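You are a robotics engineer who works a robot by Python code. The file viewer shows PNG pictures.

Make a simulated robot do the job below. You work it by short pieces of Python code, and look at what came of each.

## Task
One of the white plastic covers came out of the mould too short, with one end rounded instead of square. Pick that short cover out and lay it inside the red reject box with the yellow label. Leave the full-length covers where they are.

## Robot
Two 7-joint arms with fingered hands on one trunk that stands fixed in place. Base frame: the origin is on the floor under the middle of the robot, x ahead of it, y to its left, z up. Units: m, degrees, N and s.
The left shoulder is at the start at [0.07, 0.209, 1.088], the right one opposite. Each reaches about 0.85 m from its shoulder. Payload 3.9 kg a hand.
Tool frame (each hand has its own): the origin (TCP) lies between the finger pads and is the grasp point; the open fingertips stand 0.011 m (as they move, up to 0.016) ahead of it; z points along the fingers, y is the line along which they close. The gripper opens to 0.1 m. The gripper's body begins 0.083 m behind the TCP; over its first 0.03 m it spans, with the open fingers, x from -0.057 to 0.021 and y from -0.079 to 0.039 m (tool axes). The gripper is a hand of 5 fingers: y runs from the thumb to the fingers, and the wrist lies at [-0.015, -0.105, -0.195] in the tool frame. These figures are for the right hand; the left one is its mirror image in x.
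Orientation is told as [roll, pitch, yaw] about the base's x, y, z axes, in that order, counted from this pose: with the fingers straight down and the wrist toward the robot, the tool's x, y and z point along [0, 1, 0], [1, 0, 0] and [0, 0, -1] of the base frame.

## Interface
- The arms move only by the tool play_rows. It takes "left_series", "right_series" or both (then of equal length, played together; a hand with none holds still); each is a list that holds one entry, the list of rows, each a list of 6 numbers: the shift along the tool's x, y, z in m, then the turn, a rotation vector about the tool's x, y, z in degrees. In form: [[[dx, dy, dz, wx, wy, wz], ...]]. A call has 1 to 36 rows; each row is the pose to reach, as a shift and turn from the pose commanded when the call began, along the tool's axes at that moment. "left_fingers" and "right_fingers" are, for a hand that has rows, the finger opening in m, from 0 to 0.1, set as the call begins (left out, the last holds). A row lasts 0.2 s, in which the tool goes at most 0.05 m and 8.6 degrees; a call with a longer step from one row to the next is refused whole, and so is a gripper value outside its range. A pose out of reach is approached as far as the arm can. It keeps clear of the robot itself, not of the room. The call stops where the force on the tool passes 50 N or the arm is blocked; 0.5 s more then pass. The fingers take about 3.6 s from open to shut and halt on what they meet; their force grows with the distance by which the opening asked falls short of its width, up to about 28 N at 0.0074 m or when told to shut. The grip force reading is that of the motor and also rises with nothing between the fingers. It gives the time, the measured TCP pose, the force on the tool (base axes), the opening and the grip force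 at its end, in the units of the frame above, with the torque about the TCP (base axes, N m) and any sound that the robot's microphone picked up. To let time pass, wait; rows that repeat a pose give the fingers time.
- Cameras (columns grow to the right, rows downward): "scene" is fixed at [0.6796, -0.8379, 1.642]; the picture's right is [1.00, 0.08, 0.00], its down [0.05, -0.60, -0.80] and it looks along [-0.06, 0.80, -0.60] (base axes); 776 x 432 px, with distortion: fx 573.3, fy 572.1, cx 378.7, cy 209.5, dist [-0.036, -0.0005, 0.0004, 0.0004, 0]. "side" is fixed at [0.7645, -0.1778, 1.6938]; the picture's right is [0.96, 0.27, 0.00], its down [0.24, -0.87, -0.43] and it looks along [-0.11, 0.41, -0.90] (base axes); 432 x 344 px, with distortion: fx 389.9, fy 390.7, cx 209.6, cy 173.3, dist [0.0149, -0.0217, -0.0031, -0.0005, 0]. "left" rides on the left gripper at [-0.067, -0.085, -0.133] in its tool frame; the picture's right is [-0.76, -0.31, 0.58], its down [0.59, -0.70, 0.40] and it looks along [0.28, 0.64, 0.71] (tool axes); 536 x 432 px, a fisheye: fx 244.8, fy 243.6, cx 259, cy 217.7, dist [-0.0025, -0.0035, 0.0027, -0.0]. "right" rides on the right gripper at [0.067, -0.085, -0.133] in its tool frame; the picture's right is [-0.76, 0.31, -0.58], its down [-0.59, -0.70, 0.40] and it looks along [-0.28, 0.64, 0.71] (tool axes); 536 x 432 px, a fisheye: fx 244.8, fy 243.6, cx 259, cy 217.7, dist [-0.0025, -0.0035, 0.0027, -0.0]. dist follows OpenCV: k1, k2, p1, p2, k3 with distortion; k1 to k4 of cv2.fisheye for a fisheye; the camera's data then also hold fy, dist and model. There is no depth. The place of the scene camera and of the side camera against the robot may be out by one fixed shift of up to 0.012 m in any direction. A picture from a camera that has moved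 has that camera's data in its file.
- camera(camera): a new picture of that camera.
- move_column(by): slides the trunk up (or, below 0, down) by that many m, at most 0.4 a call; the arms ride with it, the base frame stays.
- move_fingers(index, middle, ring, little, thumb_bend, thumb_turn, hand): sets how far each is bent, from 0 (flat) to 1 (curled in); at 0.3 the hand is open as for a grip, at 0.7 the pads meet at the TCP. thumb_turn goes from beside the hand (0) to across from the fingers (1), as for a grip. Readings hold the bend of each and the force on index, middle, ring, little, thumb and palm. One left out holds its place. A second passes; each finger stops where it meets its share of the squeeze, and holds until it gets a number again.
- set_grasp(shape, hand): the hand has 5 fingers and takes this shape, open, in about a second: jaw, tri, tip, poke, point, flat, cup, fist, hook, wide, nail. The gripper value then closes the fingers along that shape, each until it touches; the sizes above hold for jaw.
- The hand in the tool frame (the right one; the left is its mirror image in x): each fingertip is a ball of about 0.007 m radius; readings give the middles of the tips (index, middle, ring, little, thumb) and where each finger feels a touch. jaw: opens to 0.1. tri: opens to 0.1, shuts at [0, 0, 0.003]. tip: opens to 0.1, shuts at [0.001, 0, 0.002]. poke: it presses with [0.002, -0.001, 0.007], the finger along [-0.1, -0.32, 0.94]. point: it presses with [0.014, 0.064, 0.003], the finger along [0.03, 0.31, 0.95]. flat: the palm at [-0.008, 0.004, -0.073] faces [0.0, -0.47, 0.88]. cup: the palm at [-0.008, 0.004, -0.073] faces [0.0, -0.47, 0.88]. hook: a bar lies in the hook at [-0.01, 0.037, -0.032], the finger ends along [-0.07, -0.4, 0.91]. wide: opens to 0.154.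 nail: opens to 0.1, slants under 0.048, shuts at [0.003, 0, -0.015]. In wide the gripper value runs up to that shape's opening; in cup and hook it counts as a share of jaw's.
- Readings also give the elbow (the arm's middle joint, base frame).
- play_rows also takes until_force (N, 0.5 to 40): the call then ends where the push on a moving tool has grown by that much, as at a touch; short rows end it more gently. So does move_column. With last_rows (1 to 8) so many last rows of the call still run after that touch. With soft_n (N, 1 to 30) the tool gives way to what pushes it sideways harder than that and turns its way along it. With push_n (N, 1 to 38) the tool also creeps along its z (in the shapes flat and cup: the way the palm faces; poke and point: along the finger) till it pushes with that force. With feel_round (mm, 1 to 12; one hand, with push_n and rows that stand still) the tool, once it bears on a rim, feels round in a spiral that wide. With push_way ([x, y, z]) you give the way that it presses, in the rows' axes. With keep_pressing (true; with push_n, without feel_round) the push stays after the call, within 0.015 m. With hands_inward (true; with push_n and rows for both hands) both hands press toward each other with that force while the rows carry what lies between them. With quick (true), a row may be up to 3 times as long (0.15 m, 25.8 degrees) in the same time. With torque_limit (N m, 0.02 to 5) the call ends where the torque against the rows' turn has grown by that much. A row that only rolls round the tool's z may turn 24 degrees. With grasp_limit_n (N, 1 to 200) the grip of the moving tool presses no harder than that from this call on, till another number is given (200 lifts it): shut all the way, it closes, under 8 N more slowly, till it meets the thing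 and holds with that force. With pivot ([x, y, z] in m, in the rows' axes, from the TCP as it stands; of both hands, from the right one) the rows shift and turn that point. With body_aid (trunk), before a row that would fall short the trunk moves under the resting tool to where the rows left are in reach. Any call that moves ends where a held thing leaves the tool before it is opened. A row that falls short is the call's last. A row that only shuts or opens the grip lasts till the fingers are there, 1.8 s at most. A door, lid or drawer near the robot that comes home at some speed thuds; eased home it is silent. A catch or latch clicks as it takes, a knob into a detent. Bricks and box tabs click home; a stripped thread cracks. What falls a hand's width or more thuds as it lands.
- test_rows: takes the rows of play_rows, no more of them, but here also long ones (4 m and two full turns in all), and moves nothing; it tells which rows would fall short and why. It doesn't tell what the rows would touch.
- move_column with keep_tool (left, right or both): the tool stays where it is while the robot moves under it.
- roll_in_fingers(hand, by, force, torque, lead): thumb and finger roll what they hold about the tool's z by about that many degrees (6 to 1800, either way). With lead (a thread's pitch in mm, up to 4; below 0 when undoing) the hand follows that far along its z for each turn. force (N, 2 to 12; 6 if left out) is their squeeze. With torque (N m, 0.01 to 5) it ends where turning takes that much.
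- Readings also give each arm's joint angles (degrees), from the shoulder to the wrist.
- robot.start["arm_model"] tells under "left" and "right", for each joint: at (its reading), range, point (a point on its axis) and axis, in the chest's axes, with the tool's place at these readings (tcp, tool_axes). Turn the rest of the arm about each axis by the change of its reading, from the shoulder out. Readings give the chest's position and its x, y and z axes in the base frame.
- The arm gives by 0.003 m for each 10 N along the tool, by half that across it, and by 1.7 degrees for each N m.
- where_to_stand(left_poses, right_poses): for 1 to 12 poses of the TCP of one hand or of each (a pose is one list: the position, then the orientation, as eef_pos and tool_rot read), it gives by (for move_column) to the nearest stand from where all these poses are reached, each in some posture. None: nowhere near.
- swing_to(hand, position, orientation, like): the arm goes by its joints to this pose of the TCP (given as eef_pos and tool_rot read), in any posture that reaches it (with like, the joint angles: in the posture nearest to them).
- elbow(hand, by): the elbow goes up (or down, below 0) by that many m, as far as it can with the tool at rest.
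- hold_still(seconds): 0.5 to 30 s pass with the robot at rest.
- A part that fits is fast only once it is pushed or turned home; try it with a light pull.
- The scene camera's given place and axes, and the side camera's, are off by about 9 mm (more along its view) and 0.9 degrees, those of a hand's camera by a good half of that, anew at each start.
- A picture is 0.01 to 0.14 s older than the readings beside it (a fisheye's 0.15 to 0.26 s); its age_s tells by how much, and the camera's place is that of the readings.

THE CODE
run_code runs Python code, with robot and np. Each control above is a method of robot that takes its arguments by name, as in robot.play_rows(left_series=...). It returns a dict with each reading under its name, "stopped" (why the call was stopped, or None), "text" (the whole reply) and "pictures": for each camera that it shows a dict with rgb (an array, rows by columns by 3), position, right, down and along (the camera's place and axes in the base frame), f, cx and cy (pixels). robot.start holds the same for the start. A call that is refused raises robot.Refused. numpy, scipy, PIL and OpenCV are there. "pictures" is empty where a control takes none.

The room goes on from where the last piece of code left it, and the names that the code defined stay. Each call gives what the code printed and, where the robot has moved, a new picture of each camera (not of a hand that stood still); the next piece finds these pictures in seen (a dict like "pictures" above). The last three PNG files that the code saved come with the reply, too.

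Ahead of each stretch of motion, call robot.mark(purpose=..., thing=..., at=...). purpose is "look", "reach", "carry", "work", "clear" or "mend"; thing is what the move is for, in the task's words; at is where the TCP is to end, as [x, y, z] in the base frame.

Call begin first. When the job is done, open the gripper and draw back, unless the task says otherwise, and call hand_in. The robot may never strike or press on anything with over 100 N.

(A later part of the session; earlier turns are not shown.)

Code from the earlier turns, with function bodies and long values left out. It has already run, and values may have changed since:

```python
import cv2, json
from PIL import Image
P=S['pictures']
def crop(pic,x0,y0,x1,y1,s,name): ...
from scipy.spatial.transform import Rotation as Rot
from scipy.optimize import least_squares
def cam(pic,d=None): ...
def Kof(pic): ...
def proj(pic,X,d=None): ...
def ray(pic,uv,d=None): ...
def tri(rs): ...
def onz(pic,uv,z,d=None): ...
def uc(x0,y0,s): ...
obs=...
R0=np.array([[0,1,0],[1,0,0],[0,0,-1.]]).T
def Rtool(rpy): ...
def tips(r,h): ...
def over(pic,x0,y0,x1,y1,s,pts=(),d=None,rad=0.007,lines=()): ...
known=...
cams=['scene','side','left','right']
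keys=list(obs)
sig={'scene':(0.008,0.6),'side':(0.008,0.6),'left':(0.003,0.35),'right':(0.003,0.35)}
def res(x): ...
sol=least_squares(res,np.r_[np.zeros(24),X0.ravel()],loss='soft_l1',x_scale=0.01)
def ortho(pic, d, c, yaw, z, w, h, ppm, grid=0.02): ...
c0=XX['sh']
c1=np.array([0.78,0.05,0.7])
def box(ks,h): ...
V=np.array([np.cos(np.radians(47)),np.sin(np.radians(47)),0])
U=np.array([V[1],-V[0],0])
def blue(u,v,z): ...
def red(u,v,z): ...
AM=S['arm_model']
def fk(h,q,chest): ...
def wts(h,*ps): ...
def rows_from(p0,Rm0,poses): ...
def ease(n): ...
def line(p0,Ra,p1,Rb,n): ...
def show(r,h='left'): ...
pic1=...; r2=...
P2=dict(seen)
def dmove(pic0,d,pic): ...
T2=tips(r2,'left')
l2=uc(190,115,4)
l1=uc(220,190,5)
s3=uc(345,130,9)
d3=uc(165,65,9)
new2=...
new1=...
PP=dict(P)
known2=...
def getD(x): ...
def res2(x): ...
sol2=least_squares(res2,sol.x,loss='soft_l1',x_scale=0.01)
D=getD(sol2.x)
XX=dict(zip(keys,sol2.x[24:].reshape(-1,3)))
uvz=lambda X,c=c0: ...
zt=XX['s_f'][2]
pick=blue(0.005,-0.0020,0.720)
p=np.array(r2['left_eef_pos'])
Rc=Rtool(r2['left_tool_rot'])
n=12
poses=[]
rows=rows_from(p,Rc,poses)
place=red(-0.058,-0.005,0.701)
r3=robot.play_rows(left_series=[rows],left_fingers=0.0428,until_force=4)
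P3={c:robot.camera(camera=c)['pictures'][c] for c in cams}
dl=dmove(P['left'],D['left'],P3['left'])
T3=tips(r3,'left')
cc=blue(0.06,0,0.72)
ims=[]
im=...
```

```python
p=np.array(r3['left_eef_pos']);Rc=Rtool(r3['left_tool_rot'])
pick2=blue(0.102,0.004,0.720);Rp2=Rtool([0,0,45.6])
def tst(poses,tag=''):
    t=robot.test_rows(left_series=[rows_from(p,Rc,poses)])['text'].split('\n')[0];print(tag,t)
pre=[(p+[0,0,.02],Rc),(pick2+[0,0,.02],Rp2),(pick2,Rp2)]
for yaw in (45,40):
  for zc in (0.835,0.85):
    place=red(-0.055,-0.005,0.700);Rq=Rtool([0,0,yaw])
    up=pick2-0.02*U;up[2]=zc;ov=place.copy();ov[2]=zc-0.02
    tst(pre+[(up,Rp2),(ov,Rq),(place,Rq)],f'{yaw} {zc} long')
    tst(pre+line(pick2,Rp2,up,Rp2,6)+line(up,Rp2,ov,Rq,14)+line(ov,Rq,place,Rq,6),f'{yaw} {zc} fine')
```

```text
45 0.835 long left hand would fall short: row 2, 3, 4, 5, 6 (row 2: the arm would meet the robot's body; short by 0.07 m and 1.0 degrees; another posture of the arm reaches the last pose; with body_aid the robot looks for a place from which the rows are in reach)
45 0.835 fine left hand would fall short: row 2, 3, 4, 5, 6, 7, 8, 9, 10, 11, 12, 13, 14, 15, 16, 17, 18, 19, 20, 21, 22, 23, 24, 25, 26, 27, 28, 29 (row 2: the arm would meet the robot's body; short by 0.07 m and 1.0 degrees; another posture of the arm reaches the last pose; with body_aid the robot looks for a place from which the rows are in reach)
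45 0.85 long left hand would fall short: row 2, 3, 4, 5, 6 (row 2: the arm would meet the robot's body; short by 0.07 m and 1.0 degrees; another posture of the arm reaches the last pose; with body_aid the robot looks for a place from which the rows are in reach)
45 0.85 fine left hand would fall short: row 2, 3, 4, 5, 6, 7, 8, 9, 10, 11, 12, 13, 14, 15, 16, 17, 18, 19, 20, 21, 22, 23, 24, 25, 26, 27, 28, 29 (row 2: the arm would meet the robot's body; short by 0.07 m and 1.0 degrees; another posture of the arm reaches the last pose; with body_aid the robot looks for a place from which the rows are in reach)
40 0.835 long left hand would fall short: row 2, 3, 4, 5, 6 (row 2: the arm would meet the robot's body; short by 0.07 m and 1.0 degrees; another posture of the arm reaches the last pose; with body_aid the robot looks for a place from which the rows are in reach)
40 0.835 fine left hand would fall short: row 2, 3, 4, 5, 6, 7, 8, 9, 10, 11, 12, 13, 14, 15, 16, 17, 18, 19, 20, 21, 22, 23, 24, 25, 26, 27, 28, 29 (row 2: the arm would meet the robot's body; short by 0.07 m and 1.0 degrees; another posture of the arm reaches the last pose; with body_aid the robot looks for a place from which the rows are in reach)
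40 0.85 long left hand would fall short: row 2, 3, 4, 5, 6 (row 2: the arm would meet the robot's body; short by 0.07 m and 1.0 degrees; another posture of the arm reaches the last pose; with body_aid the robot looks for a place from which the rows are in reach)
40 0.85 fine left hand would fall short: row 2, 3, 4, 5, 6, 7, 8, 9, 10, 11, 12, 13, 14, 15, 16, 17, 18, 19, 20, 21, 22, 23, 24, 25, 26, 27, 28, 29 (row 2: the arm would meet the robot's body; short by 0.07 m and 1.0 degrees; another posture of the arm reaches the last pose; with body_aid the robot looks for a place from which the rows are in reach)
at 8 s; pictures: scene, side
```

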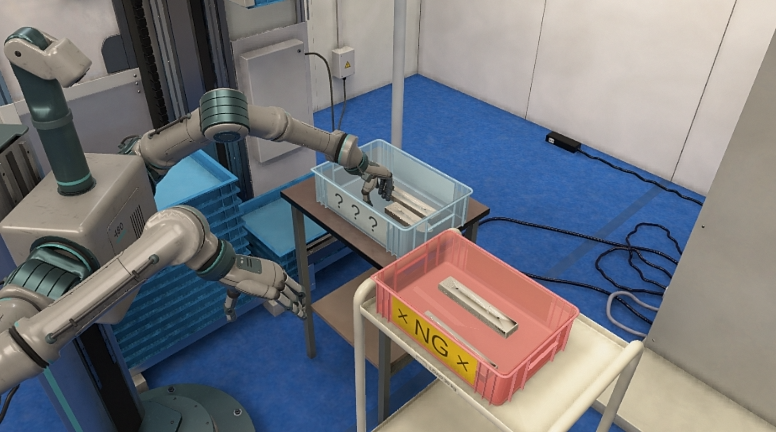

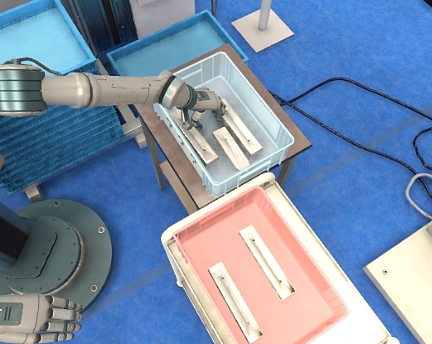

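```python
chest=np.array(r3['chest position']);q3=np.array(r3['left_joint angles'])
rng=np.array(AM['left']['range'])
def swivel(pts):
    s,e,w=pts[1],pts[3],pts[5];a=(w-s)/np.linalg.norm(w-s)
    up=np.array([0,0,1.])-a[2]*a;up/=np.linalg.norm(up);lt=np.cross(up,a)
    return np.degrees(np.arctan2((e-s)@lt,(e-s)@up))
def ik(pt,Rt,sw,q0,ch=None):
    ch=chest if ch is None else ch
    def f(q):
        pp,R,pts=fk('left',q,ch)
        return np.r_[(pp-pt)*1000,Rot.from_matrix(R@Rt.T).as_rotvec(degrees=True)*3,(swivel(pts)-sw)*0.3]
    s=least_squares(f,q0);return s.x,s.cost
print(fk('left',q3,chest)[0],swivel(fk('left',q3,chest)[2]))
place=red(-0.055,-0.005,0.700);Rq=Rtool([0,0,44])
for name,pt,Rt in (('now',p,Rc),('pick2',pick2,Rp2),('up',pick2+[0,0,.115],Rp2),('over',place+[0,0,.115],Rq),('place',place,Rq)):
    q=q3.copy();print(name)
    for sw in (-40,-30,-20,-10,0,15,30,45,60,75,90,110,130):
        q,cst=ik(pt,Rt,sw,q)
        w=lambda a:(a+180)%360-180
        qa=w(q);qb=qa.copy();qb[4]=w(qa[4]+180);qb[5]=-qa[5];qb[6]=w(qa[6]+180)
        mg=lambda q:np.min(np.minimum(q-rng[:,0],rng[:,1]-q))
        print('  ',sw,qa.round(),round(cst,2),'margin',round(mg(qa)),'flip',qb[4:].round(),round(mg(qb)),'elbow',fk('left',q,chest)[2][3].round(2))
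```

```text
[0.590739   0.41640683 0.71892423] -37.46223553074323
now
   -40 [ 128.  -17.  -39.   98. -121.   22.  157.] 0.0 margin 6 flip [ 59. -22. -23.] 6 elbow [0.31 0.14 1.09]
   -30 [ 132.  -11.  -32.   98. -141.   16.  173.] 0.0 margin -1 flip [ 39. -16.  -7.] 12 elbow [0.3  0.17 1.11]
   -20 [ 136.   -4.  -26.   98. -178.   12. -155.] 0.0 margin -14 flip [  2. -12.  25.] 19 elbow [0.29 0.2  1.13]
   -10 [ 139.    4.  -20.   98.  141.   14. -121.] 0.0 margin 23 flip [-39. -14.  59.] 27 elbow [0.28 0.24 1.14]
   0 [ 142.   11.  -14.   98.  115.   20. -105.] 0.0 margin 28 flip [-65. -20.  75.] 28 elbow [0.27 0.27 1.14]
   15 [144.  23.  -6.  98.  92.  32. -98.] 0.0 margin 26 flip [-88. -32.  82.] 26 elbow [0.25 0.33 1.13]
   30 [ 144.   35.    3.   98.   77.   44. -100.] 0.0 margin 26 flip [-103.  -44.   80.] 26 elbow [0.23 0.38 1.11]
   45 [ 142.   47.   13.   98.   64.   56. -105.] 0.0 margin 28 flip [-116.  -56.   75.] 28 elbow [0.22 0.42 1.08]
   60 [ 135.   59.   28.   98.   51.   68. -113.] 0.0 margin 35 flip [-129.  -68.   67.] 35 elbow [0.2  0.45 1.03]
   75 [ 118.   68.   52.   98.   39.   80. -122.] 0.0 margin 46 flip [-141.  -80.   58.] 23 elbow [0.19 0.47 0.98]
   90 [  84.   72.   93.   98.   25.   91. -132.] 0.0 margin 40 flip [-155.  -91.   48.] 9 elbow [0.19 0.47 0.93]
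   110 [  46.   64.  141.   98.    7.  105. -147.] 0.0 margin 6 flip [-173. -105.   33.] -9 elbow [0.19 0.46 0.85]
   130 [  33.   50.  164.   98.  -13.  115. -164.] 0.0 margin -17 flip [ 167. -115.   16.] -17 elbow [0.2  0.42 0.79]
pick2
   -40 [ 122.  -19.  -36.   80. -155.   29. -165.] 0.0 margin 4 flip [ 25. -29.  15.] 4 elbow [0.32 0.13 1.06]
   -30 [ 125.  -13.  -28.   80. -175.   26. -150.] 0.0 margin -11 flip [  5. -26.  30.] 10 elbow [0.32 0.16 1.08]
   -20 [ 128.   -7.  -20.   80.  162.   26. -134.] 0.0 margin 2 flip [-18. -26.  46.] 16 elbow [0.31 0.19 1.09]
   -10 [ 130.   -0.  -13.   80.  141.   29. -121.] 0.0 margin 23 flip [-39. -29.  59.] 23 elbow [0.31 0.22 1.1 ]
   0 [ 131.    7.   -6.   80.  123.   33. -112.] 0.0 margin 30 flip [-57. -33.  68.] 30 elbow [0.3  0.25 1.1 ]
   15 [ 131.   17.    5.   80.  101.   42. -106.] 0.0 margin 39 flip [-79. -42.  74.] 39 elbow [0.3  0.29 1.1 ]
   30 [ 129.   27.   17.   80.   83.   52. -106.] 0.0 margin 41 flip [-97. -52.  74.] 41 elbow [0.29 0.33 1.08]
   45 [ 125.   37.   30.   80.   68.   63. -109.] 0.0 margin 45 flip [-112.  -63.   71.] 45 elbow [0.28 0.37 1.05]
   60 [ 116.   45.   47.   80.   53.   74. -114.] 0.0 margin 54 flip [-127.  -74.   66.] 37 elbow [0.28 0.4  1.02]
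   75 [ 103.   50.   67.   80.   39.   84. -121.] 0.0 margin 51 flip [-141.  -84.   59.] 23 elbow [0.27 0.41 0.97]
   90 [  87.   52.   91.   80.   24.   94. -130.] 0.0 margin 42 flip [-156.  -94.   50.] 8 elbow [0.27 0.42 0.93]
   110 [  66.   48.  121.   80.    4.  105. -144.] 0.0 margin 26 flip [-176. -105.   36.] -12 elbow [0.27 0.41 0.87]
   130 [  52.   39.  145.   80.  -16.  114. -158.] 0.0 margin 2 flip [ 164. -114.   22.] 0 elbow [0.27 0.38 0.81]
up
   -40 [ 132.  -19.  -38.   78. -164.   43. -169.] 0.0 margin 0 flip [ 16. -43.  11.] 4 elbow [0.29 0.13 1.11]
   -30 [ 136.  -14.  -30.   78. -178.   41. -159.] 0.0 margin -14 flip [  2. -41.  21.] 9 elbow [0.28 0.16 1.13]
   -20 [ 139.   -8.  -22.   78.  165.   41. -149.] 0.0 margin -1 flip [-15. -41.  31.] 15 elbow [0.28 0.18 1.14]
   -10 [ 141.   -1.  -14.   78.  149.   42. -140.] 0.0 margin 15 flip [-31. -42.  40.] 22 elbow [0.27 0.21 1.15]
   0 [ 143.    5.   -7.   78.  133.   45. -132.] 0.0 margin 27 flip [-47. -45.  48.] 27 elbow [0.27 0.24 1.15]
   15 [ 143.   15.    4.   78.  112.   53. -125.] 0.0 margin 27 flip [-68. -53.  55.] 27 elbow [0.26 0.28 1.14]
   30 [ 141.   25.   16.   78.   93.   62. -122.] 0.0 margin 29 flip [-87. -62.  58.] 29 elbow [0.26 0.33 1.13]
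   45 [ 137.   35.   29.   78.   77.   72. -123.] 0.0 margin 33 flip [-103.  -72.   57.] 33 elbow [0.26 0.36 1.1 ]
   60 [ 129.   43.   45.   78.   60.   83. -127.] 0.0 margin 41 flip [-120.  -83.   53.] 41 elbow [0.26 0.39 1.06]
   75 [ 117.   48.   65.   78.   44.   94. -133.] 0.0 margin 39 flip [-136.  -94.   47.] 28 elbow [0.26 0.41 1.02]
   90 [ 102.   51.   88.   78.   28.  105. -142.] 0.0 margin 30 flip [-152. -105.   38.] 12 elbow [0.27 0.41 0.98]
   110 [  82.   48.  118.   78.    5.  118. -155.] 0.0 margin 17 flip [-175. -118.   25.] -11 elbow [0.28 0.41 0.92]
   130 [  68.   39.  142.   78.  -19.  128. -171.] 0.0 margin 1 flip [ 161. -128.    9.] 3 elbow [0.3  0.38 0.87]
over
   -40 [ 114.  -29.  -31.   35.  167.   74. -140.] 0.0 margin -6 flip [-13. -74.  40.] -6 elbow [0.32 0.09 1.02]
   -30 [ 116.  -26.  -21.   35.  156.   74. -137.] 0.0 margin -3 flip [-24. -74.  43.] -3 elbow [0.32 0.09 1.03]
   -20 [ 117.  -23.  -11.   35.  145.   75. -134.] 0.0 margin 0 flip [-35. -75.  46.] 0 elbow [0.32 0.1  1.03]
   -10 [ 117.  -19.   -1.   35.  134.   76. -131.] 0.0 margin 4 flip [-46. -76.  49.] 4 elbow [0.33 0.11 1.04]
   0 [ 117.  -16.    8.   35.  122.   78. -129.] 0.0 margin 7 flip [-58. -78.  51.] 7 elbow [0.33 0.13 1.04]
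   15 [ 116.  -11.   22.   35.  106.   81. -127.] 0.0 margin 12 flip [-74. -81.  53.] 12 elbow [0.33 0.14 1.03]
   30 [ 113.   -7.   36.   35.   89.   86. -127.] 0.0 margin 16 flip [-91. -86.  53.] 16 elbow [0.34 0.16 1.03]
   45 [ 110.   -4.   50.   35.   72.   91. -127.] 0.0 margin 19 flip [-108.  -91.   53.] 19 elbow [0.35 0.17 1.02]
   60 [ 106.   -1.   64.   35.   55.   96. -130.] 0.0 margin 22 flip [-125.  -96.   50.] 22 elbow [0.35 0.18 1.  ]
   75 [ 101.    1.   78.   35.   38.  102. -133.] 0.0 margin 24 flip [-142. -102.   47.] 22 elbow [0.35 0.18 0.99]
   90 [  96.    1.   92.   35.   22.  107. -137.] 0.0 margin 24 flip [-158. -107.   43.] 6 elbow [0.36 0.19 0.97]
   110 [  90.   -0.  111.   35.   -0.  113. -144.] 0.0 margin 23 flip [ 180. -113.   36.] -16 elbow [0.36 0.18 0.95]
   130 [  85.   -4.  130.   35.  -22.  116. -151.] 0.0 margin 17 flip [ 158. -116.   29.] 6 elbow [0.36 0.17 0.93]
place
   -40 [ 103.  -30.  -34.   37.  170.   62. -130.] 0.0 margin -7 flip [-10. -62.  50.] -7 elbow [0.33 0.08 0.97]
   -30 [ 105.  -27.  -24.   37.  158.   62. -126.] 0.0 margin -4 flip [-22. -62.  54.] -4 elbow [0.33 0.09 0.98]
   -20 [ 106.  -24.  -14.   37.  146.   63. -122.] 0.0 margin -1 flip [-34. -63.  58.] -1 elbow [0.33 0.1  0.99]
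   -10 [ 107.  -21.   -4.   37.  134.   64. -119.] 0.0 margin 2 flip [-46. -64.  61.] 2 elbow [0.34 0.11 0.99]
   0 [ 107.  -17.    5.   37.  122.   66. -117.] 0.0 margin 6 flip [-58. -66.  63.] 6 elbow [0.34 0.12 0.99]
   15 [ 106.  -12.   19.   37.  105.   70. -115.] 0.0 margin 11 flip [-75. -70.  65.] 11 elbow [0.35 0.14 0.99]
   30 [ 104.   -8.   33.   37.   88.   75. -114.] 0.0 margin 15 flip [-92. -75.  66.] 15 elbow [0.35 0.16 0.98]
   45 [ 100.   -4.   46.   37.   71.   80. -115.] 0.0 margin 19 flip [-109.  -80.   65.] 19 elbow [0.36 0.17 0.97]
   60 [  96.   -1.   60.   37.   55.   86. -118.] 0.0 margin 22 flip [-125.  -86.   62.] 22 elbow [0.36 0.18 0.95]
   75 [  91.    1.   74.   37.   39.   92. -121.] 0.0 margin 24 flip [-141.  -92.   59.] 23 elbow [0.36 0.19 0.94]
   90 [  86.    2.   89.   37.   23.   96. -126.] 0.0 margin 25 flip [-157.  -96.   54.] 7 elbow [0.36 0.19 0.92]
   110 [  79.    1.  108.   37.    2.  102. -132.] 0.0 margin 24 flip [-178. -102.   48.] -14 elbow [0.36 0.19 0.89]
   130 [  73.   -2.  127.   37.  -18.  105. -139.] 0.0 margin 20 flip [ 162. -105.   41.] 2 elbow [0.35 0.18 0.87]
at 8 s; pictures: none, as the robot has not moved
```

```python
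for z0,z1 in ((0.78,0.78),(0.82,0.82)):
  for sw in (20,35):
    pa=p.copy();pa[2]=z0;pb=pick2.copy();pb[2]=z1
    qa,_=ik(pa,Rc,-41,q3)
    qb,cst=ik(pb,Rp2,sw,np.array([129,27,17,80,-97,-52,74.]))
    print(z0,sw,qa.round(),qb.round(),cst)
    for s in np.linspace(0,1,9):
        pp,R,pts=fk('left',qa+(qb-qa)*s,chest)
        tp=pp+np.array(r3['left_fingertips'])@R.T
        print('   ',uvz(pp).round(),Rot.from_matrix(R@R0.T).as_euler('xyz',degrees=True).round(),'low tip',tp[:,2].min().round(3),'cam',uvz(pp+R@[-0.067,-0.085,-0.133]).round())
```

```text
0.78 20 [ 134.  -19.  -42.   97. -133.   30.  162.] [138.  20.   8.  80. -53. -50.  91.] 1.0756710410955151e-25
    [  5.  -2. 780.] [-0.  0. 44.] low tip 0.776 cam [ 68. -89. 913.]
    [ 38.  14. 770.] [-3. -4. 39.] low tip 0.764 cam [ 84. -89. 899.]
    [ 65.  27. 766.] [-5. -9. 37.] low tip 0.758 cam [101. -87. 888.]
    [ 84.  38. 766.] [ -6. -13.  37.] low tip 0.757 cam [117. -84. 882.]
    [ 96.  45. 769.] [ -6. -16.  39.] low tip 0.758 cam [132. -81. 880.]
    [101.  47. 771.] [ -5. -16.  41.] low tip 0.76 cam [144. -77. 882.]
    [102.  41. 773.] [ -4. -13.  44.] low tip 0.763 cam [155. -75. 887.]
    [102.  26. 775.] [-2. -8. 46.] low tip 0.768 cam [162. -77. 897.]
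    [102.   4. 780.] [ 0.  0. 46.] low tip 0.776 cam [167. -83. 913.]
0.78 35 [ 134.  -19.  -42.   97. -133.   30.  162.] [135.  30.  20.  80. -64. -60.  98.] 3.114819144004984e-26
    [  5.  -2. 780.] [-0.  0. 44.] low tip 0.776 cam [ 68. -89. 913.]
    [ 38.  11. 757.] [-3. -4. 39.] low tip 0.753 cam [ 84. -90. 888.]
    [ 67.  20. 744.] [-4. -8. 36.] low tip 0.738 cam [102. -91. 869.]
    [ 90.  28. 740.] [ -5. -12.  36.] low tip 0.731 cam [121. -92. 859.]
    [105.  33. 741.] [ -6. -14.  37.] low tip 0.731 cam [139. -90. 855.]
    [112.  34. 746.] [ -5. -14.  40.] low tip 0.736 cam [153. -88. 860.]
    [113.  29. 754.] [ -4. -12.  43.] low tip 0.745 cam [164. -85. 871.]
    [109.  19. 765.] [-2. -7. 45.] low tip 0.758 cam [169. -83. 889.]
    [102.   4. 780.] [-0.  0. 46.] low tip 0.776 cam [167. -83. 913.]
0.82 20 [ 137.  -20.  -44.   96. -140.   35.  165.] [141.  19.   8.  79. -47. -54.  87.] 2.6585960142020452e-27
    [  5.  -2. 820.] [-0.  0. 44.] low tip 0.816 cam [ 68. -89. 953.]
    [ 45.  18. 812.] [-4. -6. 38.] low tip 0.807 cam [ 86. -89. 940.]
    [ 76.  35. 812.] [ -6. -12.  35.] low tip 0.804 cam [104. -86. 931.]
    [ 97.  49. 817.] [ -7. -17.  35.] low tip 0.806 cam [121. -81. 926.]
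    [107.  58. 822.] [ -7. -20.  38.] low tip 0.809 cam [136. -76. 924.]
    [109.  61. 824.] [ -6. -20.  42.] low tip 0.811 cam [148. -71. 926.]
    [106.  53. 822.] [ -5. -16.  45.] low tip 0.811 cam [157. -69. 930.]
    [103.  34. 819.] [ -2. -10.  47.] low tip 0.812 cam [164. -73. 939.]
    [102.   4. 820.] [-0.  0. 46.] low tip 0.816 cam [167. -83. 953.]
0.82 35 [ 137.  -20.  -44.   96. -140.   35.  165.] [139.  29.  20.  79. -59. -64.  94.] 5.722632706386321e-26
    [  5.  -2. 820.] [-0.  0. 44.] low tip 0.816 cam [ 68. -89. 953.]
    [ 45.  15. 800.] [-3. -5. 37.] low tip 0.795 cam [ 87. -89. 929.]
    [ 80.  29. 791.] [ -6. -10.  34.] low tip 0.783 cam [107. -89. 912.]
    [104.  40. 790.] [ -7. -15.  34.] low tip 0.779 cam [127. -87. 902.]
    [118.  48. 793.] [ -7. -18.  37.] low tip 0.781 cam [144. -84. 900.]
    [122.  49. 798.] [ -7. -18.  41.] low tip 0.786 cam [158. -80. 904.]
    [118.  43. 802.] [ -5. -15.  44.] low tip 0.792 cam [167. -78. 914.]
    [111.  28. 809.] [-2. -9. 46.] low tip 0.802 cam [170. -78. 930.]
    [102.   4. 820.] [ 0. -0. 46.] low tip 0.816 cam [167. -83. 953.]
at 8 s; pictures: none, as the robot has not moved
```

```python
pick2=blue(0.105,0.0035,0.720);Rp2=Rtool([0,0,46.0])
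pa=p.copy();pa[2]=0.825;pb=pick2.copy();pb[2]=0.815
qb,_=ik(pb,Rp2,22,np.array([129,27,17,80,-97,-52,74.]))
rows=rows_from(p,Rc,line(p,Rc,pa,Rc,6))
t=robot.test_rows(left_series=[rows])['text'];print(t)
if 'every row is in reach' in t:
    robot.mark(purpose='mend',thing='short white cover',at=[float(x) for x in pb])
    r4=robot.play_rows(left_series=[rows]);show(r4)
    if r4['stopped'] is None:
        r5=robot.swing_to(hand='left',position=[float(x) for x in pb],orientation=[0,0,46.0],like=[float(x) for x in qb]);show(r5)
```

```text
every row is in reach
left fingertips at the last pose, as now bent (base frame): [[0.614, 0.431, 0.822], [0.603, 0.443, 0.822], [0.591, 0.454, 0.825], [0.582, 0.466, 0.838], [0.569, 0.395, 0.823]]
stopped None t 9.8
  left_eef_pos [0.5882, 0.4148, 0.8256]
  left_tool_rot [-0.2, 0.0, 44.3]
  left_ft_force [0.2, 0.9, 0.5]
  left_ft_torque [0.01, 0.01, 0.0]
  left_finger_gap 0.0434
  left_finger_force 0.0
  left_shape jaw
  left_bend [0.53, 0.53, 0.52, 0.53, 0.53, 1.0]
  left_finger forces [0.1, 0.0, 0.1, 0.1, 0.1, 0.1]
  left_fingertips [[-0.0061, 0.0292, 0.0039], [0.0105, 0.029, 0.0037], [0.0267, 0.0288, 0.001], [0.0414, 0.0294, -0.0122], [0.0002, -0.0297, 0.0028]]
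  left_joint angles [140.2, -17.6, -40.6, 96.2, -146.3, 33.3, 169.2]
  left_elbow [0.2643, 0.1419, 1.1402]
  left joints allow a turn about the tool's z of [130.0, 0.0]
  chest position [0.001, 0.0009, 0.938]
stopped None t 12.5
  left_eef_pos [0.6654, 0.3507, 0.8151]
  left_tool_rot [0.3, 0.0, 46.0]
  left_ft_force [-0.4, 0.0, 0.2]
  left_ft_torque [-0.02, -0.01, -0.01]
  left_finger_gap 0.0434
  left_finger_force 0.2
  left_shape jaw
  left_bend [0.53, 0.53, 0.52, 0.53, 0.53, 1.0]
  left_finger forces [0.0, 0.0, 0.0, 0.0, 0.0, 0.0]
  left_fingertips [[-0.0061, 0.0292, 0.0039], [0.0105, 0.029, 0.0037], [0.0267, 0.0288, 0.001], [0.0414, 0.0294, -0.0122], [0.0002, -0.0297, 0.0028]]
  left_joint angles [140.5, 17.7, 7.1, 78.1, -46.2, -53.0, 87.3]
  left_elbow [0.2657, 0.2913, 1.1333]
  chest position [0.0009, -0.0011, 0.9376]
at 13 s; pictures: scene, left, side
```

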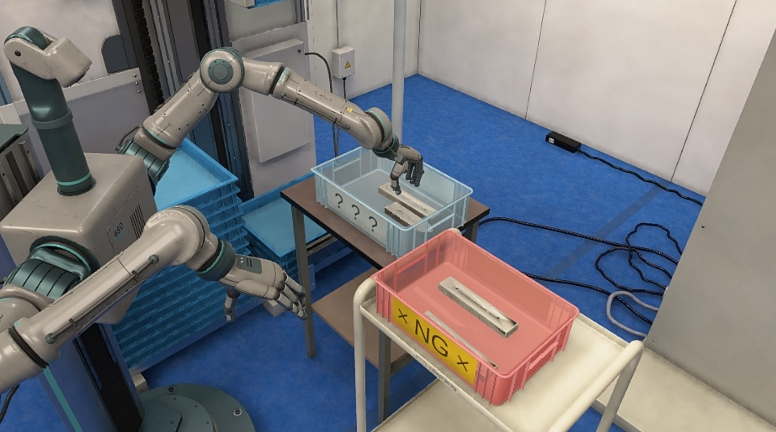

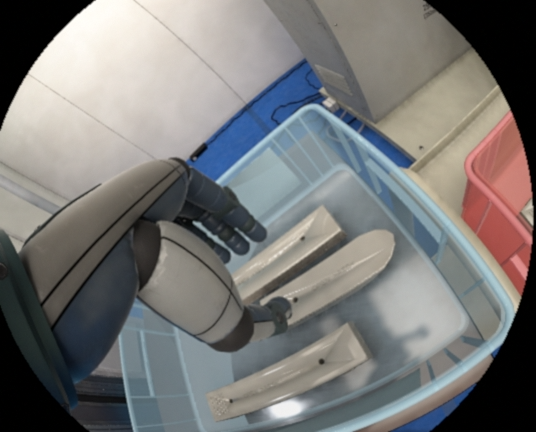

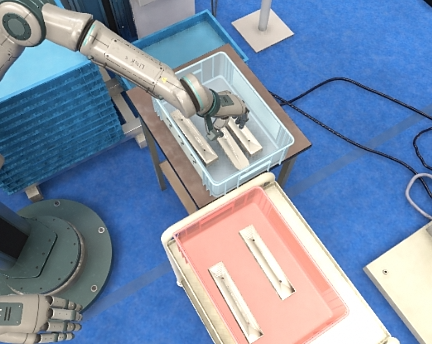

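```python
def topview(r,pics,cc,z,name,w=0.26,h=0.15,ppm=4500,which=('left','side')):
    ims=[]
    for c in which:
        d=dmove(P[c],D[c],pics[c])
        im=ortho(pics[c],d,cc,47,z,w,h,ppm,0.01)
        for t in tips(r,'left'):
            q=uvz(t,cc);cv2.circle(im,(int(w*ppm/2+q[0]*ppm/1000),int(h*ppm/2-q[1]*ppm/1000)),int(.007*ppm),(255,255,0),1)
        ims.append(im)
    Image.fromarray(np.vstack(ims)).save(name)
topview(r5,seen,blue(0.1,0,0.72),zt,'a.png')
p=np.array(r5['left_eef_pos']);Rc=Rtool(r5['left_tool_rot'])
for yaw,u in ((45,-0.05),(45,-0.04),(43,-0.045)):
    place=red(u,-0.005,0.700);Rq=Rtool([0,0,yaw])
    up=pick2-0.01*U;up[2]=0.845;ov=place.copy();ov[2]=0.825
    tst([(pick2,Rp2)]+line(pick2,Rp2,up,Rp2,6)+line(up,Rp2,ov,Rq,14)+line(ov,Rq,place,Rq,6),f'{yaw} {u} fine')
```

```text
45 -0.05 fine every row is in reach
45 -0.04 fine every row is in reach
43 -0.045 fine every row is in reach
at 13 s; pictures: scene, side, a.png
```

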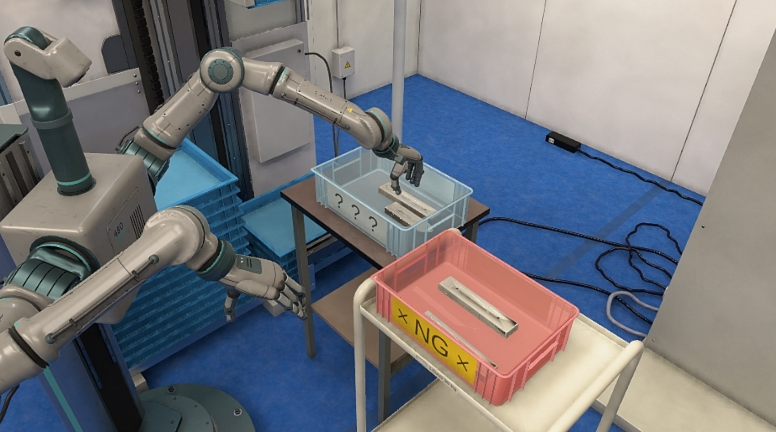

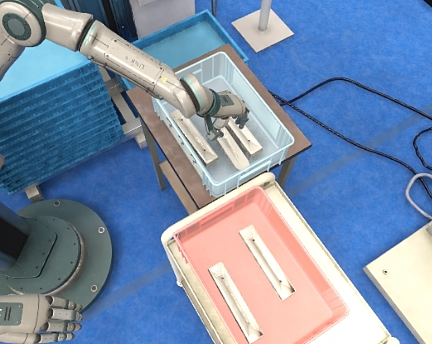

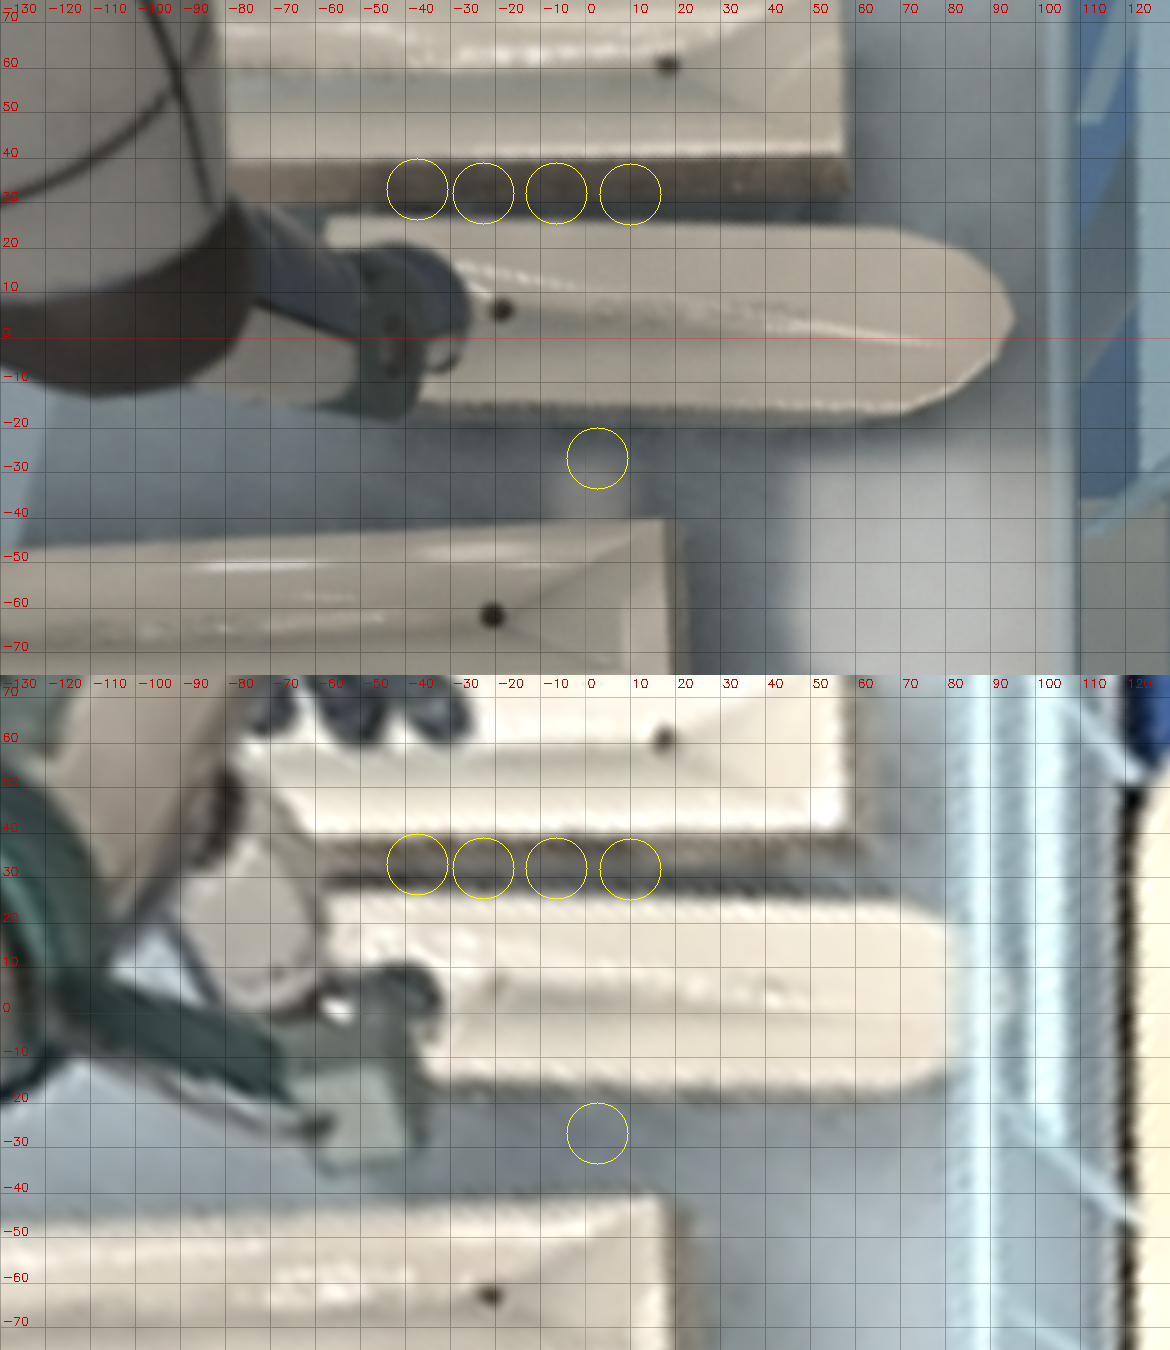

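```python
pick2=blue(0.112,0.0015,0.720)
pre=blue(0.112,0.0036,0.738)
robot.mark(purpose='reach',thing='short white cover',at=[float(x) for x in pick2])
r6=robot.play_rows(left_series=[rows_from(p,Rc,line(p,Rc,pre,Rc,6))]);show(r6)
for t in tips(r6,'left'): print(uvz(t).round(1))
pics={c:robot.camera(camera=c)['pictures'][c] for c in ('left','side')}
topview(r6,pics,blue(0.1,0,0.72),zt,'a.png')
# has the short cover stayed put? find its hole
def hole(pic,X,z):
    d=dmove(P['left'],D['left'],pic);ppm=4000;w=0.016
    W=int(w*ppm);uu,vv=np.meshgrid((np.arange(W)-W/2)/ppm,(np.arange(W)-W/2)/ppm)
    Q=np.array([X[0],X[1],z])+uu[...,None]*U+vv[...,None]*V
    m=proj(pic,Q.reshape(-1,3),d).reshape(W,W,2).astype(np.float32)
    g=cv2.GaussianBlur(cv2.remap(pic['rgb'],m[...,0],m[...,1],cv2.INTER_LINEAR).mean(2),(0,0),3)
    i=np.unravel_index(g.argmin(),g.shape);return Q[i],np.median(g)-g.min()
H,con=hole(pics['left'],blue(0.0813,0.006,0),zt);print(uvz(H),con)
if r6['stopped'] is None and con>40 and np.linalg.norm(uvz(H)[:2]-[81.3,6])<2.5:
    p=np.array(r6['left_eef_pos']);Rc=Rtool(r6['left_tool_rot'])
    dv=(uvz(H)[1]+26.6-np.mean([uvz(t)[1] for t in tips(r6,'left')[:3]]))/1000;print('dv',dv)
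    a=p+dv*V
    way=[(0.735,0),(0.732,0),(0.729,0),(0.726,0),(0.723,-0.001),(0.720,-0.002)]
    r7=robot.play_rows(left_series=[rows_from(p,Rc,[(np.r_[a[:2],z]+s*V,Rc) for z,s in way])],until_force=5);show(r7)
    for t in tips(r7,'left'): print(uvz(t).round(1))
    pics={c:robot.camera(camera=c)['pictures'][c] for c in ('left','side')}
    topview(r7,pics,blue(0.1,0,0.72),zt,'b.png')
```

```text
stopped None t 14.1
  left_eef_pos [0.6736, 0.3442, 0.7383]
  left_tool_rot [0.2, 0.0, 46.0]
  left_ft_force [0.6, 0.5, 0.4]
  left_ft_torque [0.02, 0.02, -0.04]
  left_finger_gap 0.0434
  left_finger_force 0.0
  left_shape jaw
  left_bend [0.53, 0.53, 0.52, 0.53, 0.53, 1.0]
  left_finger forces [0.0, 0.1, 0.0, 0.0, 0.0, 0.0]
  left_fingertips [[-0.0061, 0.0292, 0.0039], [0.0105, 0.029, 0.0037], [0.0267, 0.0288, 0.001], [0.0414, 0.0294, -0.0122], [0.0002, -0.0297, 0.0028]]
  left_joint angles [131.8, 14.7, 4.8, 77.4, -51.1, -44.3, 92.2]
  left_elbow [0.2974, 0.2773, 1.1028]
  left joints allow a turn about the tool's z of [110.0, -60.0]
  chest position [-0.0002, 0.0007, 0.9378]
[120.6  32.7 734.4]
[104.   32.8 734.6]
[ 87.8  32.9 737.4]
[ 73.2  33.7 750.6]
[113.3 -26.1 735.5]
[ 75.3         9.5       721.9923483] 38.81372900671421
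at 14 s; pictures: scene, left, side, a.png
```

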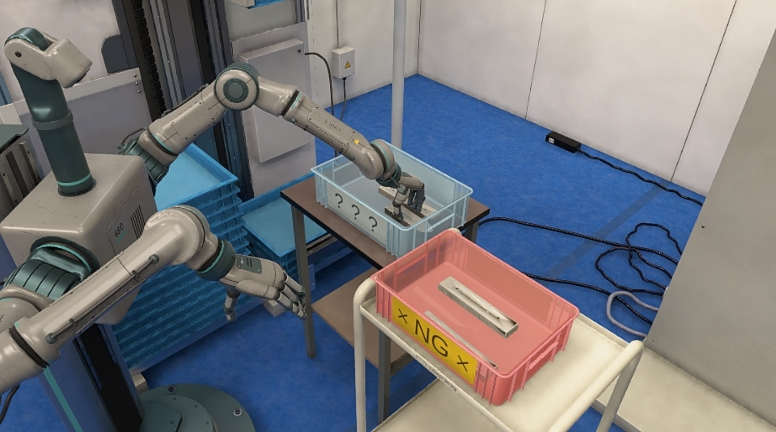

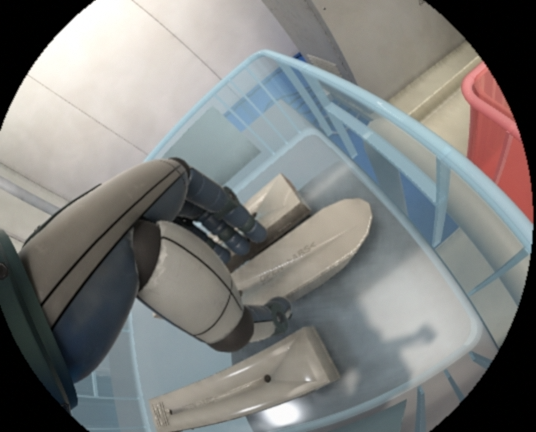

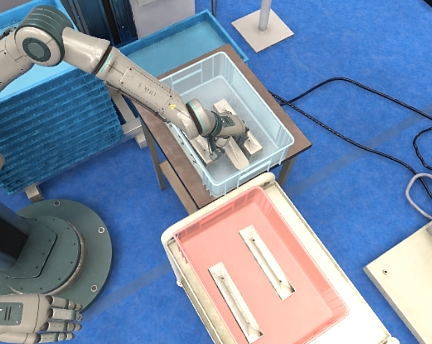

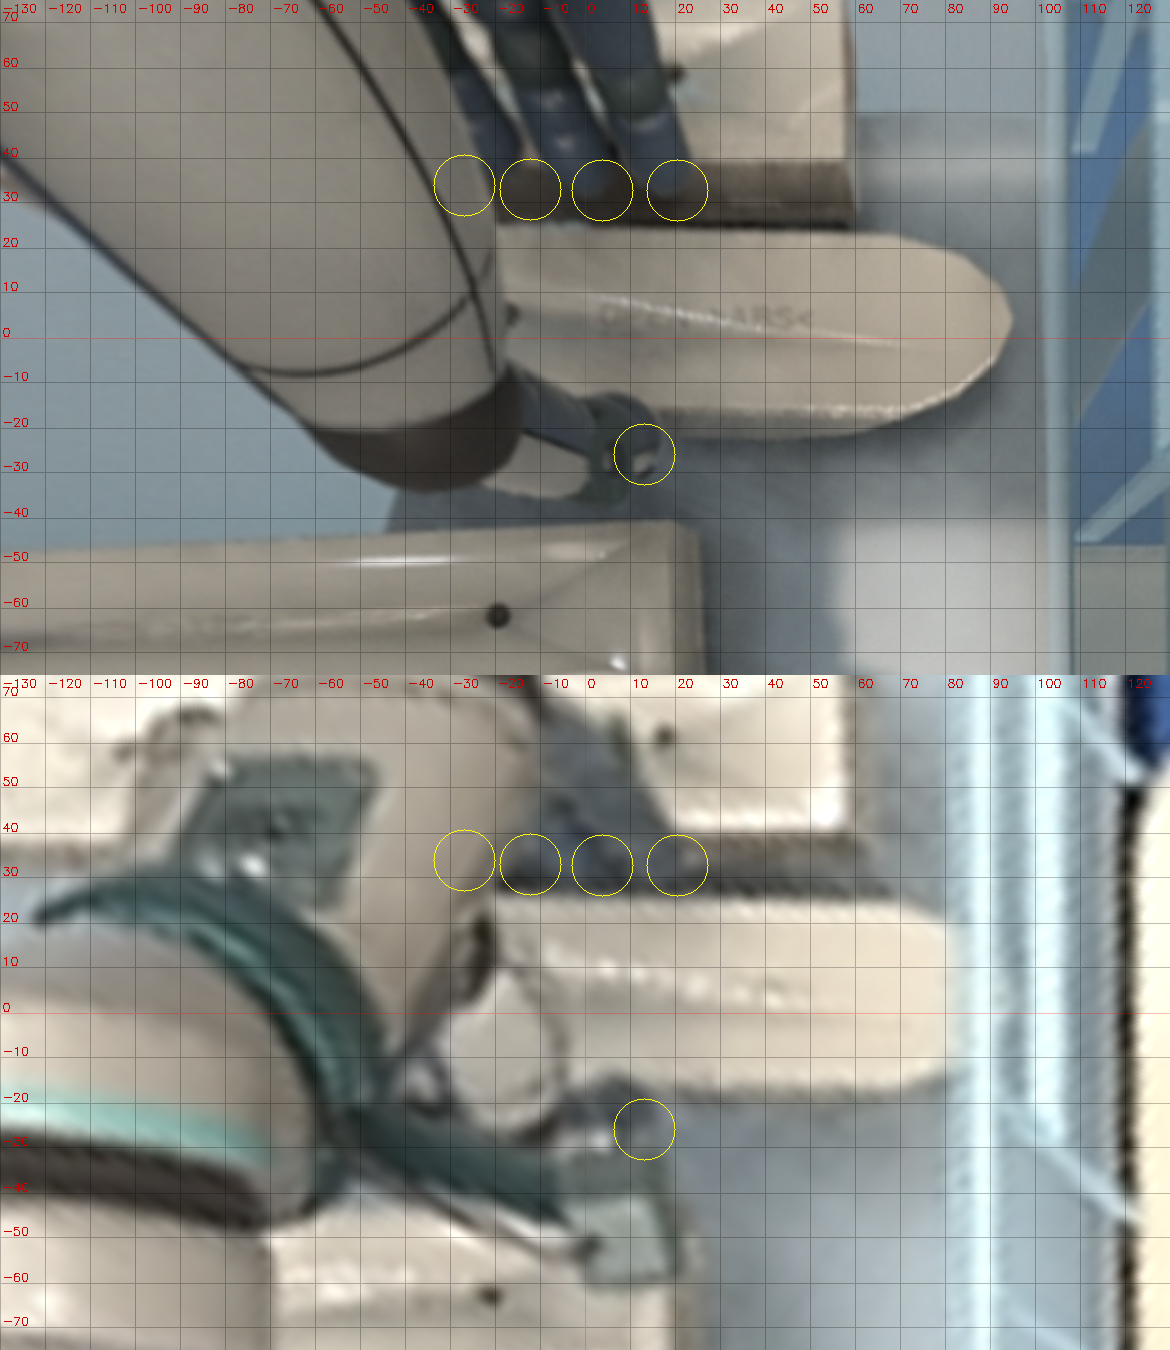

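```python
p=np.array(r6['left_eef_pos']);Rc=Rtool(r6['left_tool_rot'])
a=p-0.0007*V
way=[(0.735,0),(0.732,0),(0.729,0),(0.726,0),(0.723,-0.001),(0.720,-0.002)]
robot.mark(purpose='reach',thing='short white cover',at=[float(x) for x in pick2])
r7=robot.play_rows(left_series=[rows_from(p,Rc,[(np.r_[a[:2],z]+s*V,Rc) for z,s in way])],until_force=5);show(r7)
for t in tips(r7,'left'): print(uvz(t).round(1))
pics={c:robot.camera(camera=c)['pictures'][c] for c in ('left','side')}
topview(r7,pics,blue(0.1,0,0.72),zt,'b.png')
```

```text
stopped None t 15.8
  left_eef_pos [0.6721, 0.3428, 0.7214]
  left_tool_rot [0.3, 0.0, 46.0]
  left_ft_force [0.1, -0.9, 1.0]
  left_ft_torque [0.0, 0.0, 0.01]
  left_finger_gap 0.0434
  left_finger_force 0.1
  left_shape jaw
  left_bend [0.53, 0.53, 0.52, 0.53, 0.53, 1.0]
  left_finger forces [0.0, 0.2, 0.0, 0.0, 0.1, 0.1]
  left_fingertips [[-0.0061, 0.0292, 0.0039], [0.0105, 0.029, 0.0037], [0.0267, 0.0288, 0.001], [0.0414, 0.0294, -0.0122], [0.0002, -0.0297, 0.0028]]
  left_joint angles [130.3, 13.4, 3.6, 78.1, -52.4, -41.7, 93.9]
  left_elbow [0.3052, 0.2747, 1.0978]
  left joints allow a turn about the tool's z of [110.0, -60.0]
  chest position [-0.0003, 0.0005, 0.9379]
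[120.4  30.6 717.5]
[103.8  30.7 717.8]
[ 87.7  30.8 720.5]
[ 73.   31.7 733.8]
[113.1 -28.1 718.6]
at 16 s; pictures: scene, left, side, b.png
```

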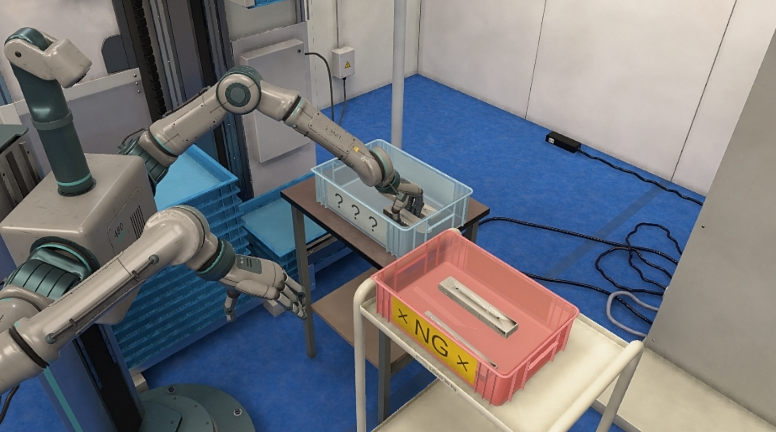

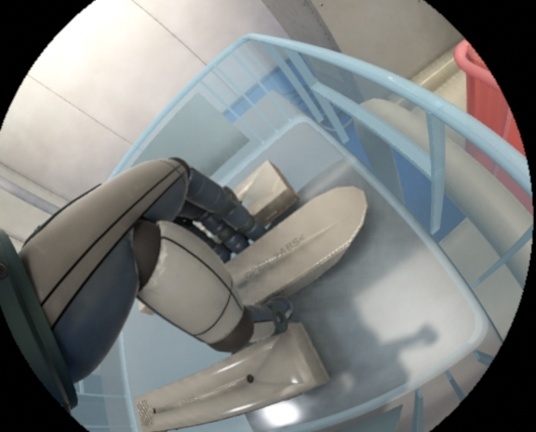

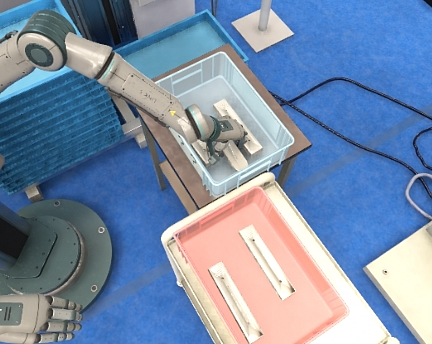

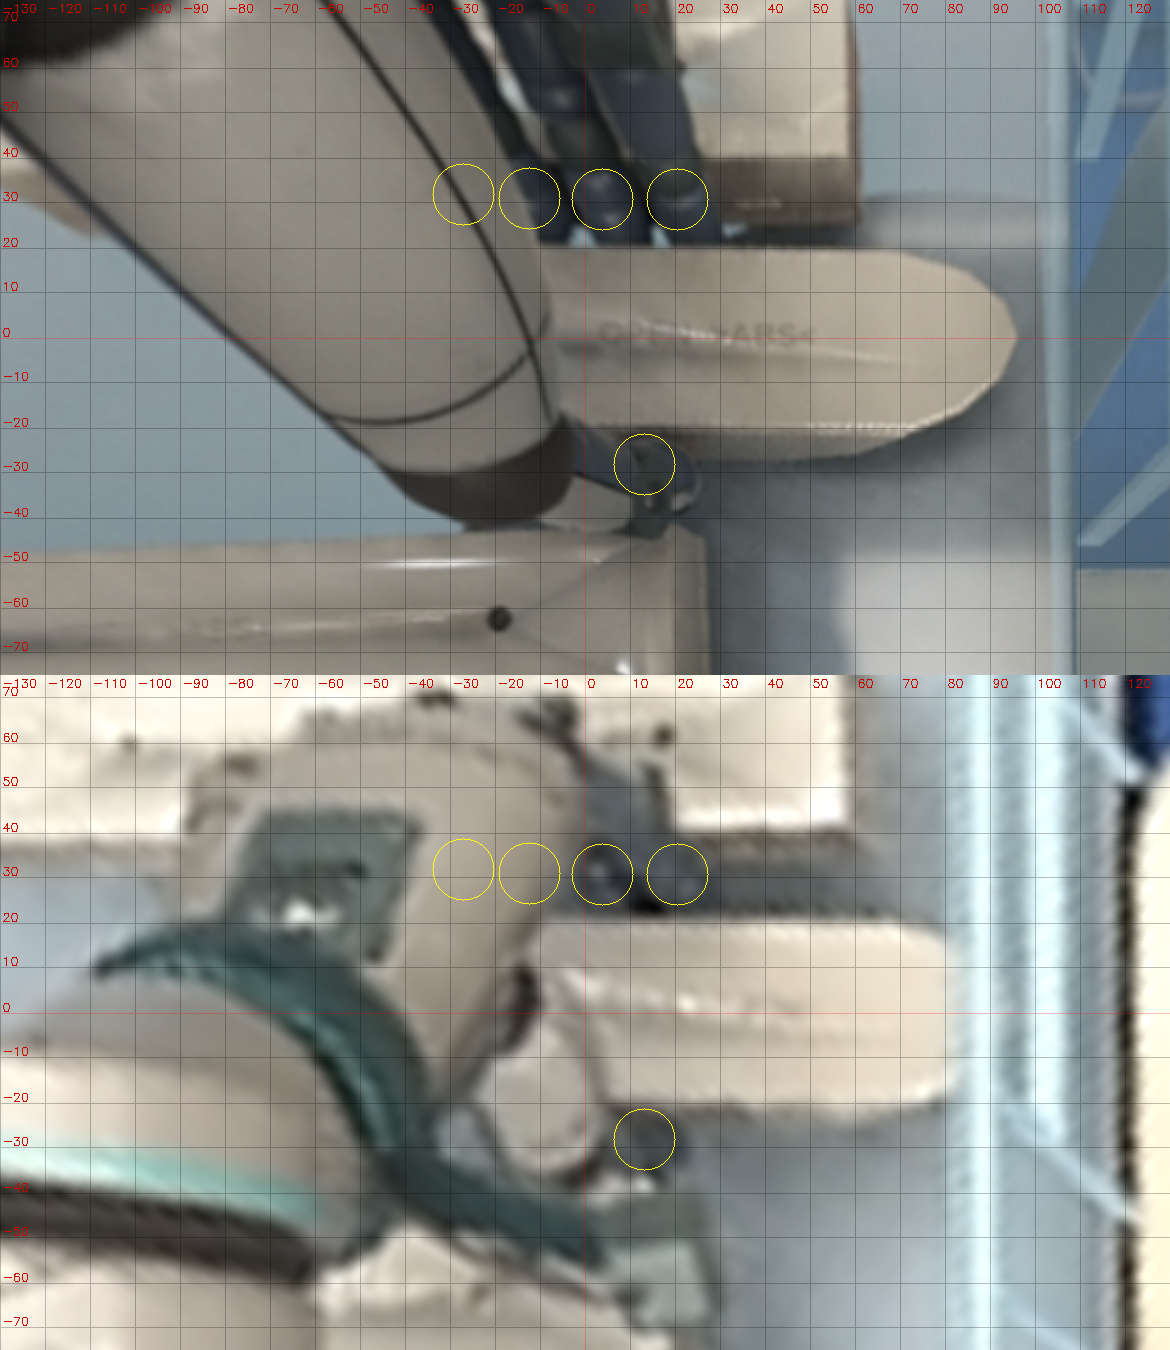

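```python
p=np.array(r7['left_eef_pos']);Rc=Rtool(r7['left_tool_rot'])
g=p+[0,0,-0.002]-0.0008*V
robot.mark(purpose='reach',thing='short white cover',at=[float(x) for x in g])
r8=robot.play_rows(left_series=[rows_from(p,Rc,[(g,Rc)]*3)],left_fingers=0.030,grasp_limit_n=10);show(r8)
for t in tips(r8,'left'): print(uvz(t).round(1))
pics={c:robot.camera(camera=c)['pictures'][c] for c in ('left','side')}
picG=pics['left']
topview(r8,pics,blue(0.1,0,0.72),zt,'b.png')
```

```text
stopped None t 16.9
  left_eef_pos [0.6716, 0.3428, 0.719]
  left_tool_rot [0.3, 0.0, 46.0]
  left_ft_force [-0.3, 0.5, 1.9]
  left_mean force [-0.05, 0.16, 1.44]
  left_ft_torque [0.01, 0.01, 0.01]
  left_finger_gap 0.039
  left_finger_force 9.9
  left_shape jaw
  left_bend [0.55, 0.55, 0.55, 0.59, 0.55, 1.0]
  left_finger forces [4.5, 2.4, 1.5, 0.0, 8.5, 0.0]
  left_fingertips [[-0.0062, 0.0253, 0.0046], [0.0113, 0.0258, 0.0041], [0.0277, 0.0263, 0.0001], [0.0421, 0.0234, -0.0108], [-0.0019, -0.0253, 0.0019]]
  left_touch [[-0.0073, 0.0206, 0.0041], [0.0109, 0.0212, 0.0027], [0.028, 0.0201, 0.0003], None, [-0.0009, -0.0202, 0.002]]
  left_joint angles [130.1, 13.3, 3.5, 78.2, -52.5, -41.4, 94.1]
  left_elbow [0.3031, 0.2773, 1.096]
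  left joints allow a turn about the tool's z of [110.0, -60.0]
  chest position [-0.0005, 0.0004, 0.9379]
[120.1  26.4 714.4]
[102.6  27.2 715. ]
[ 86.3  28.  719. ]
[ 71.9  25.3 730. ]
[114.9 -24.1 717.1]
at 17 s; pictures: scene, left, side, b.png
```

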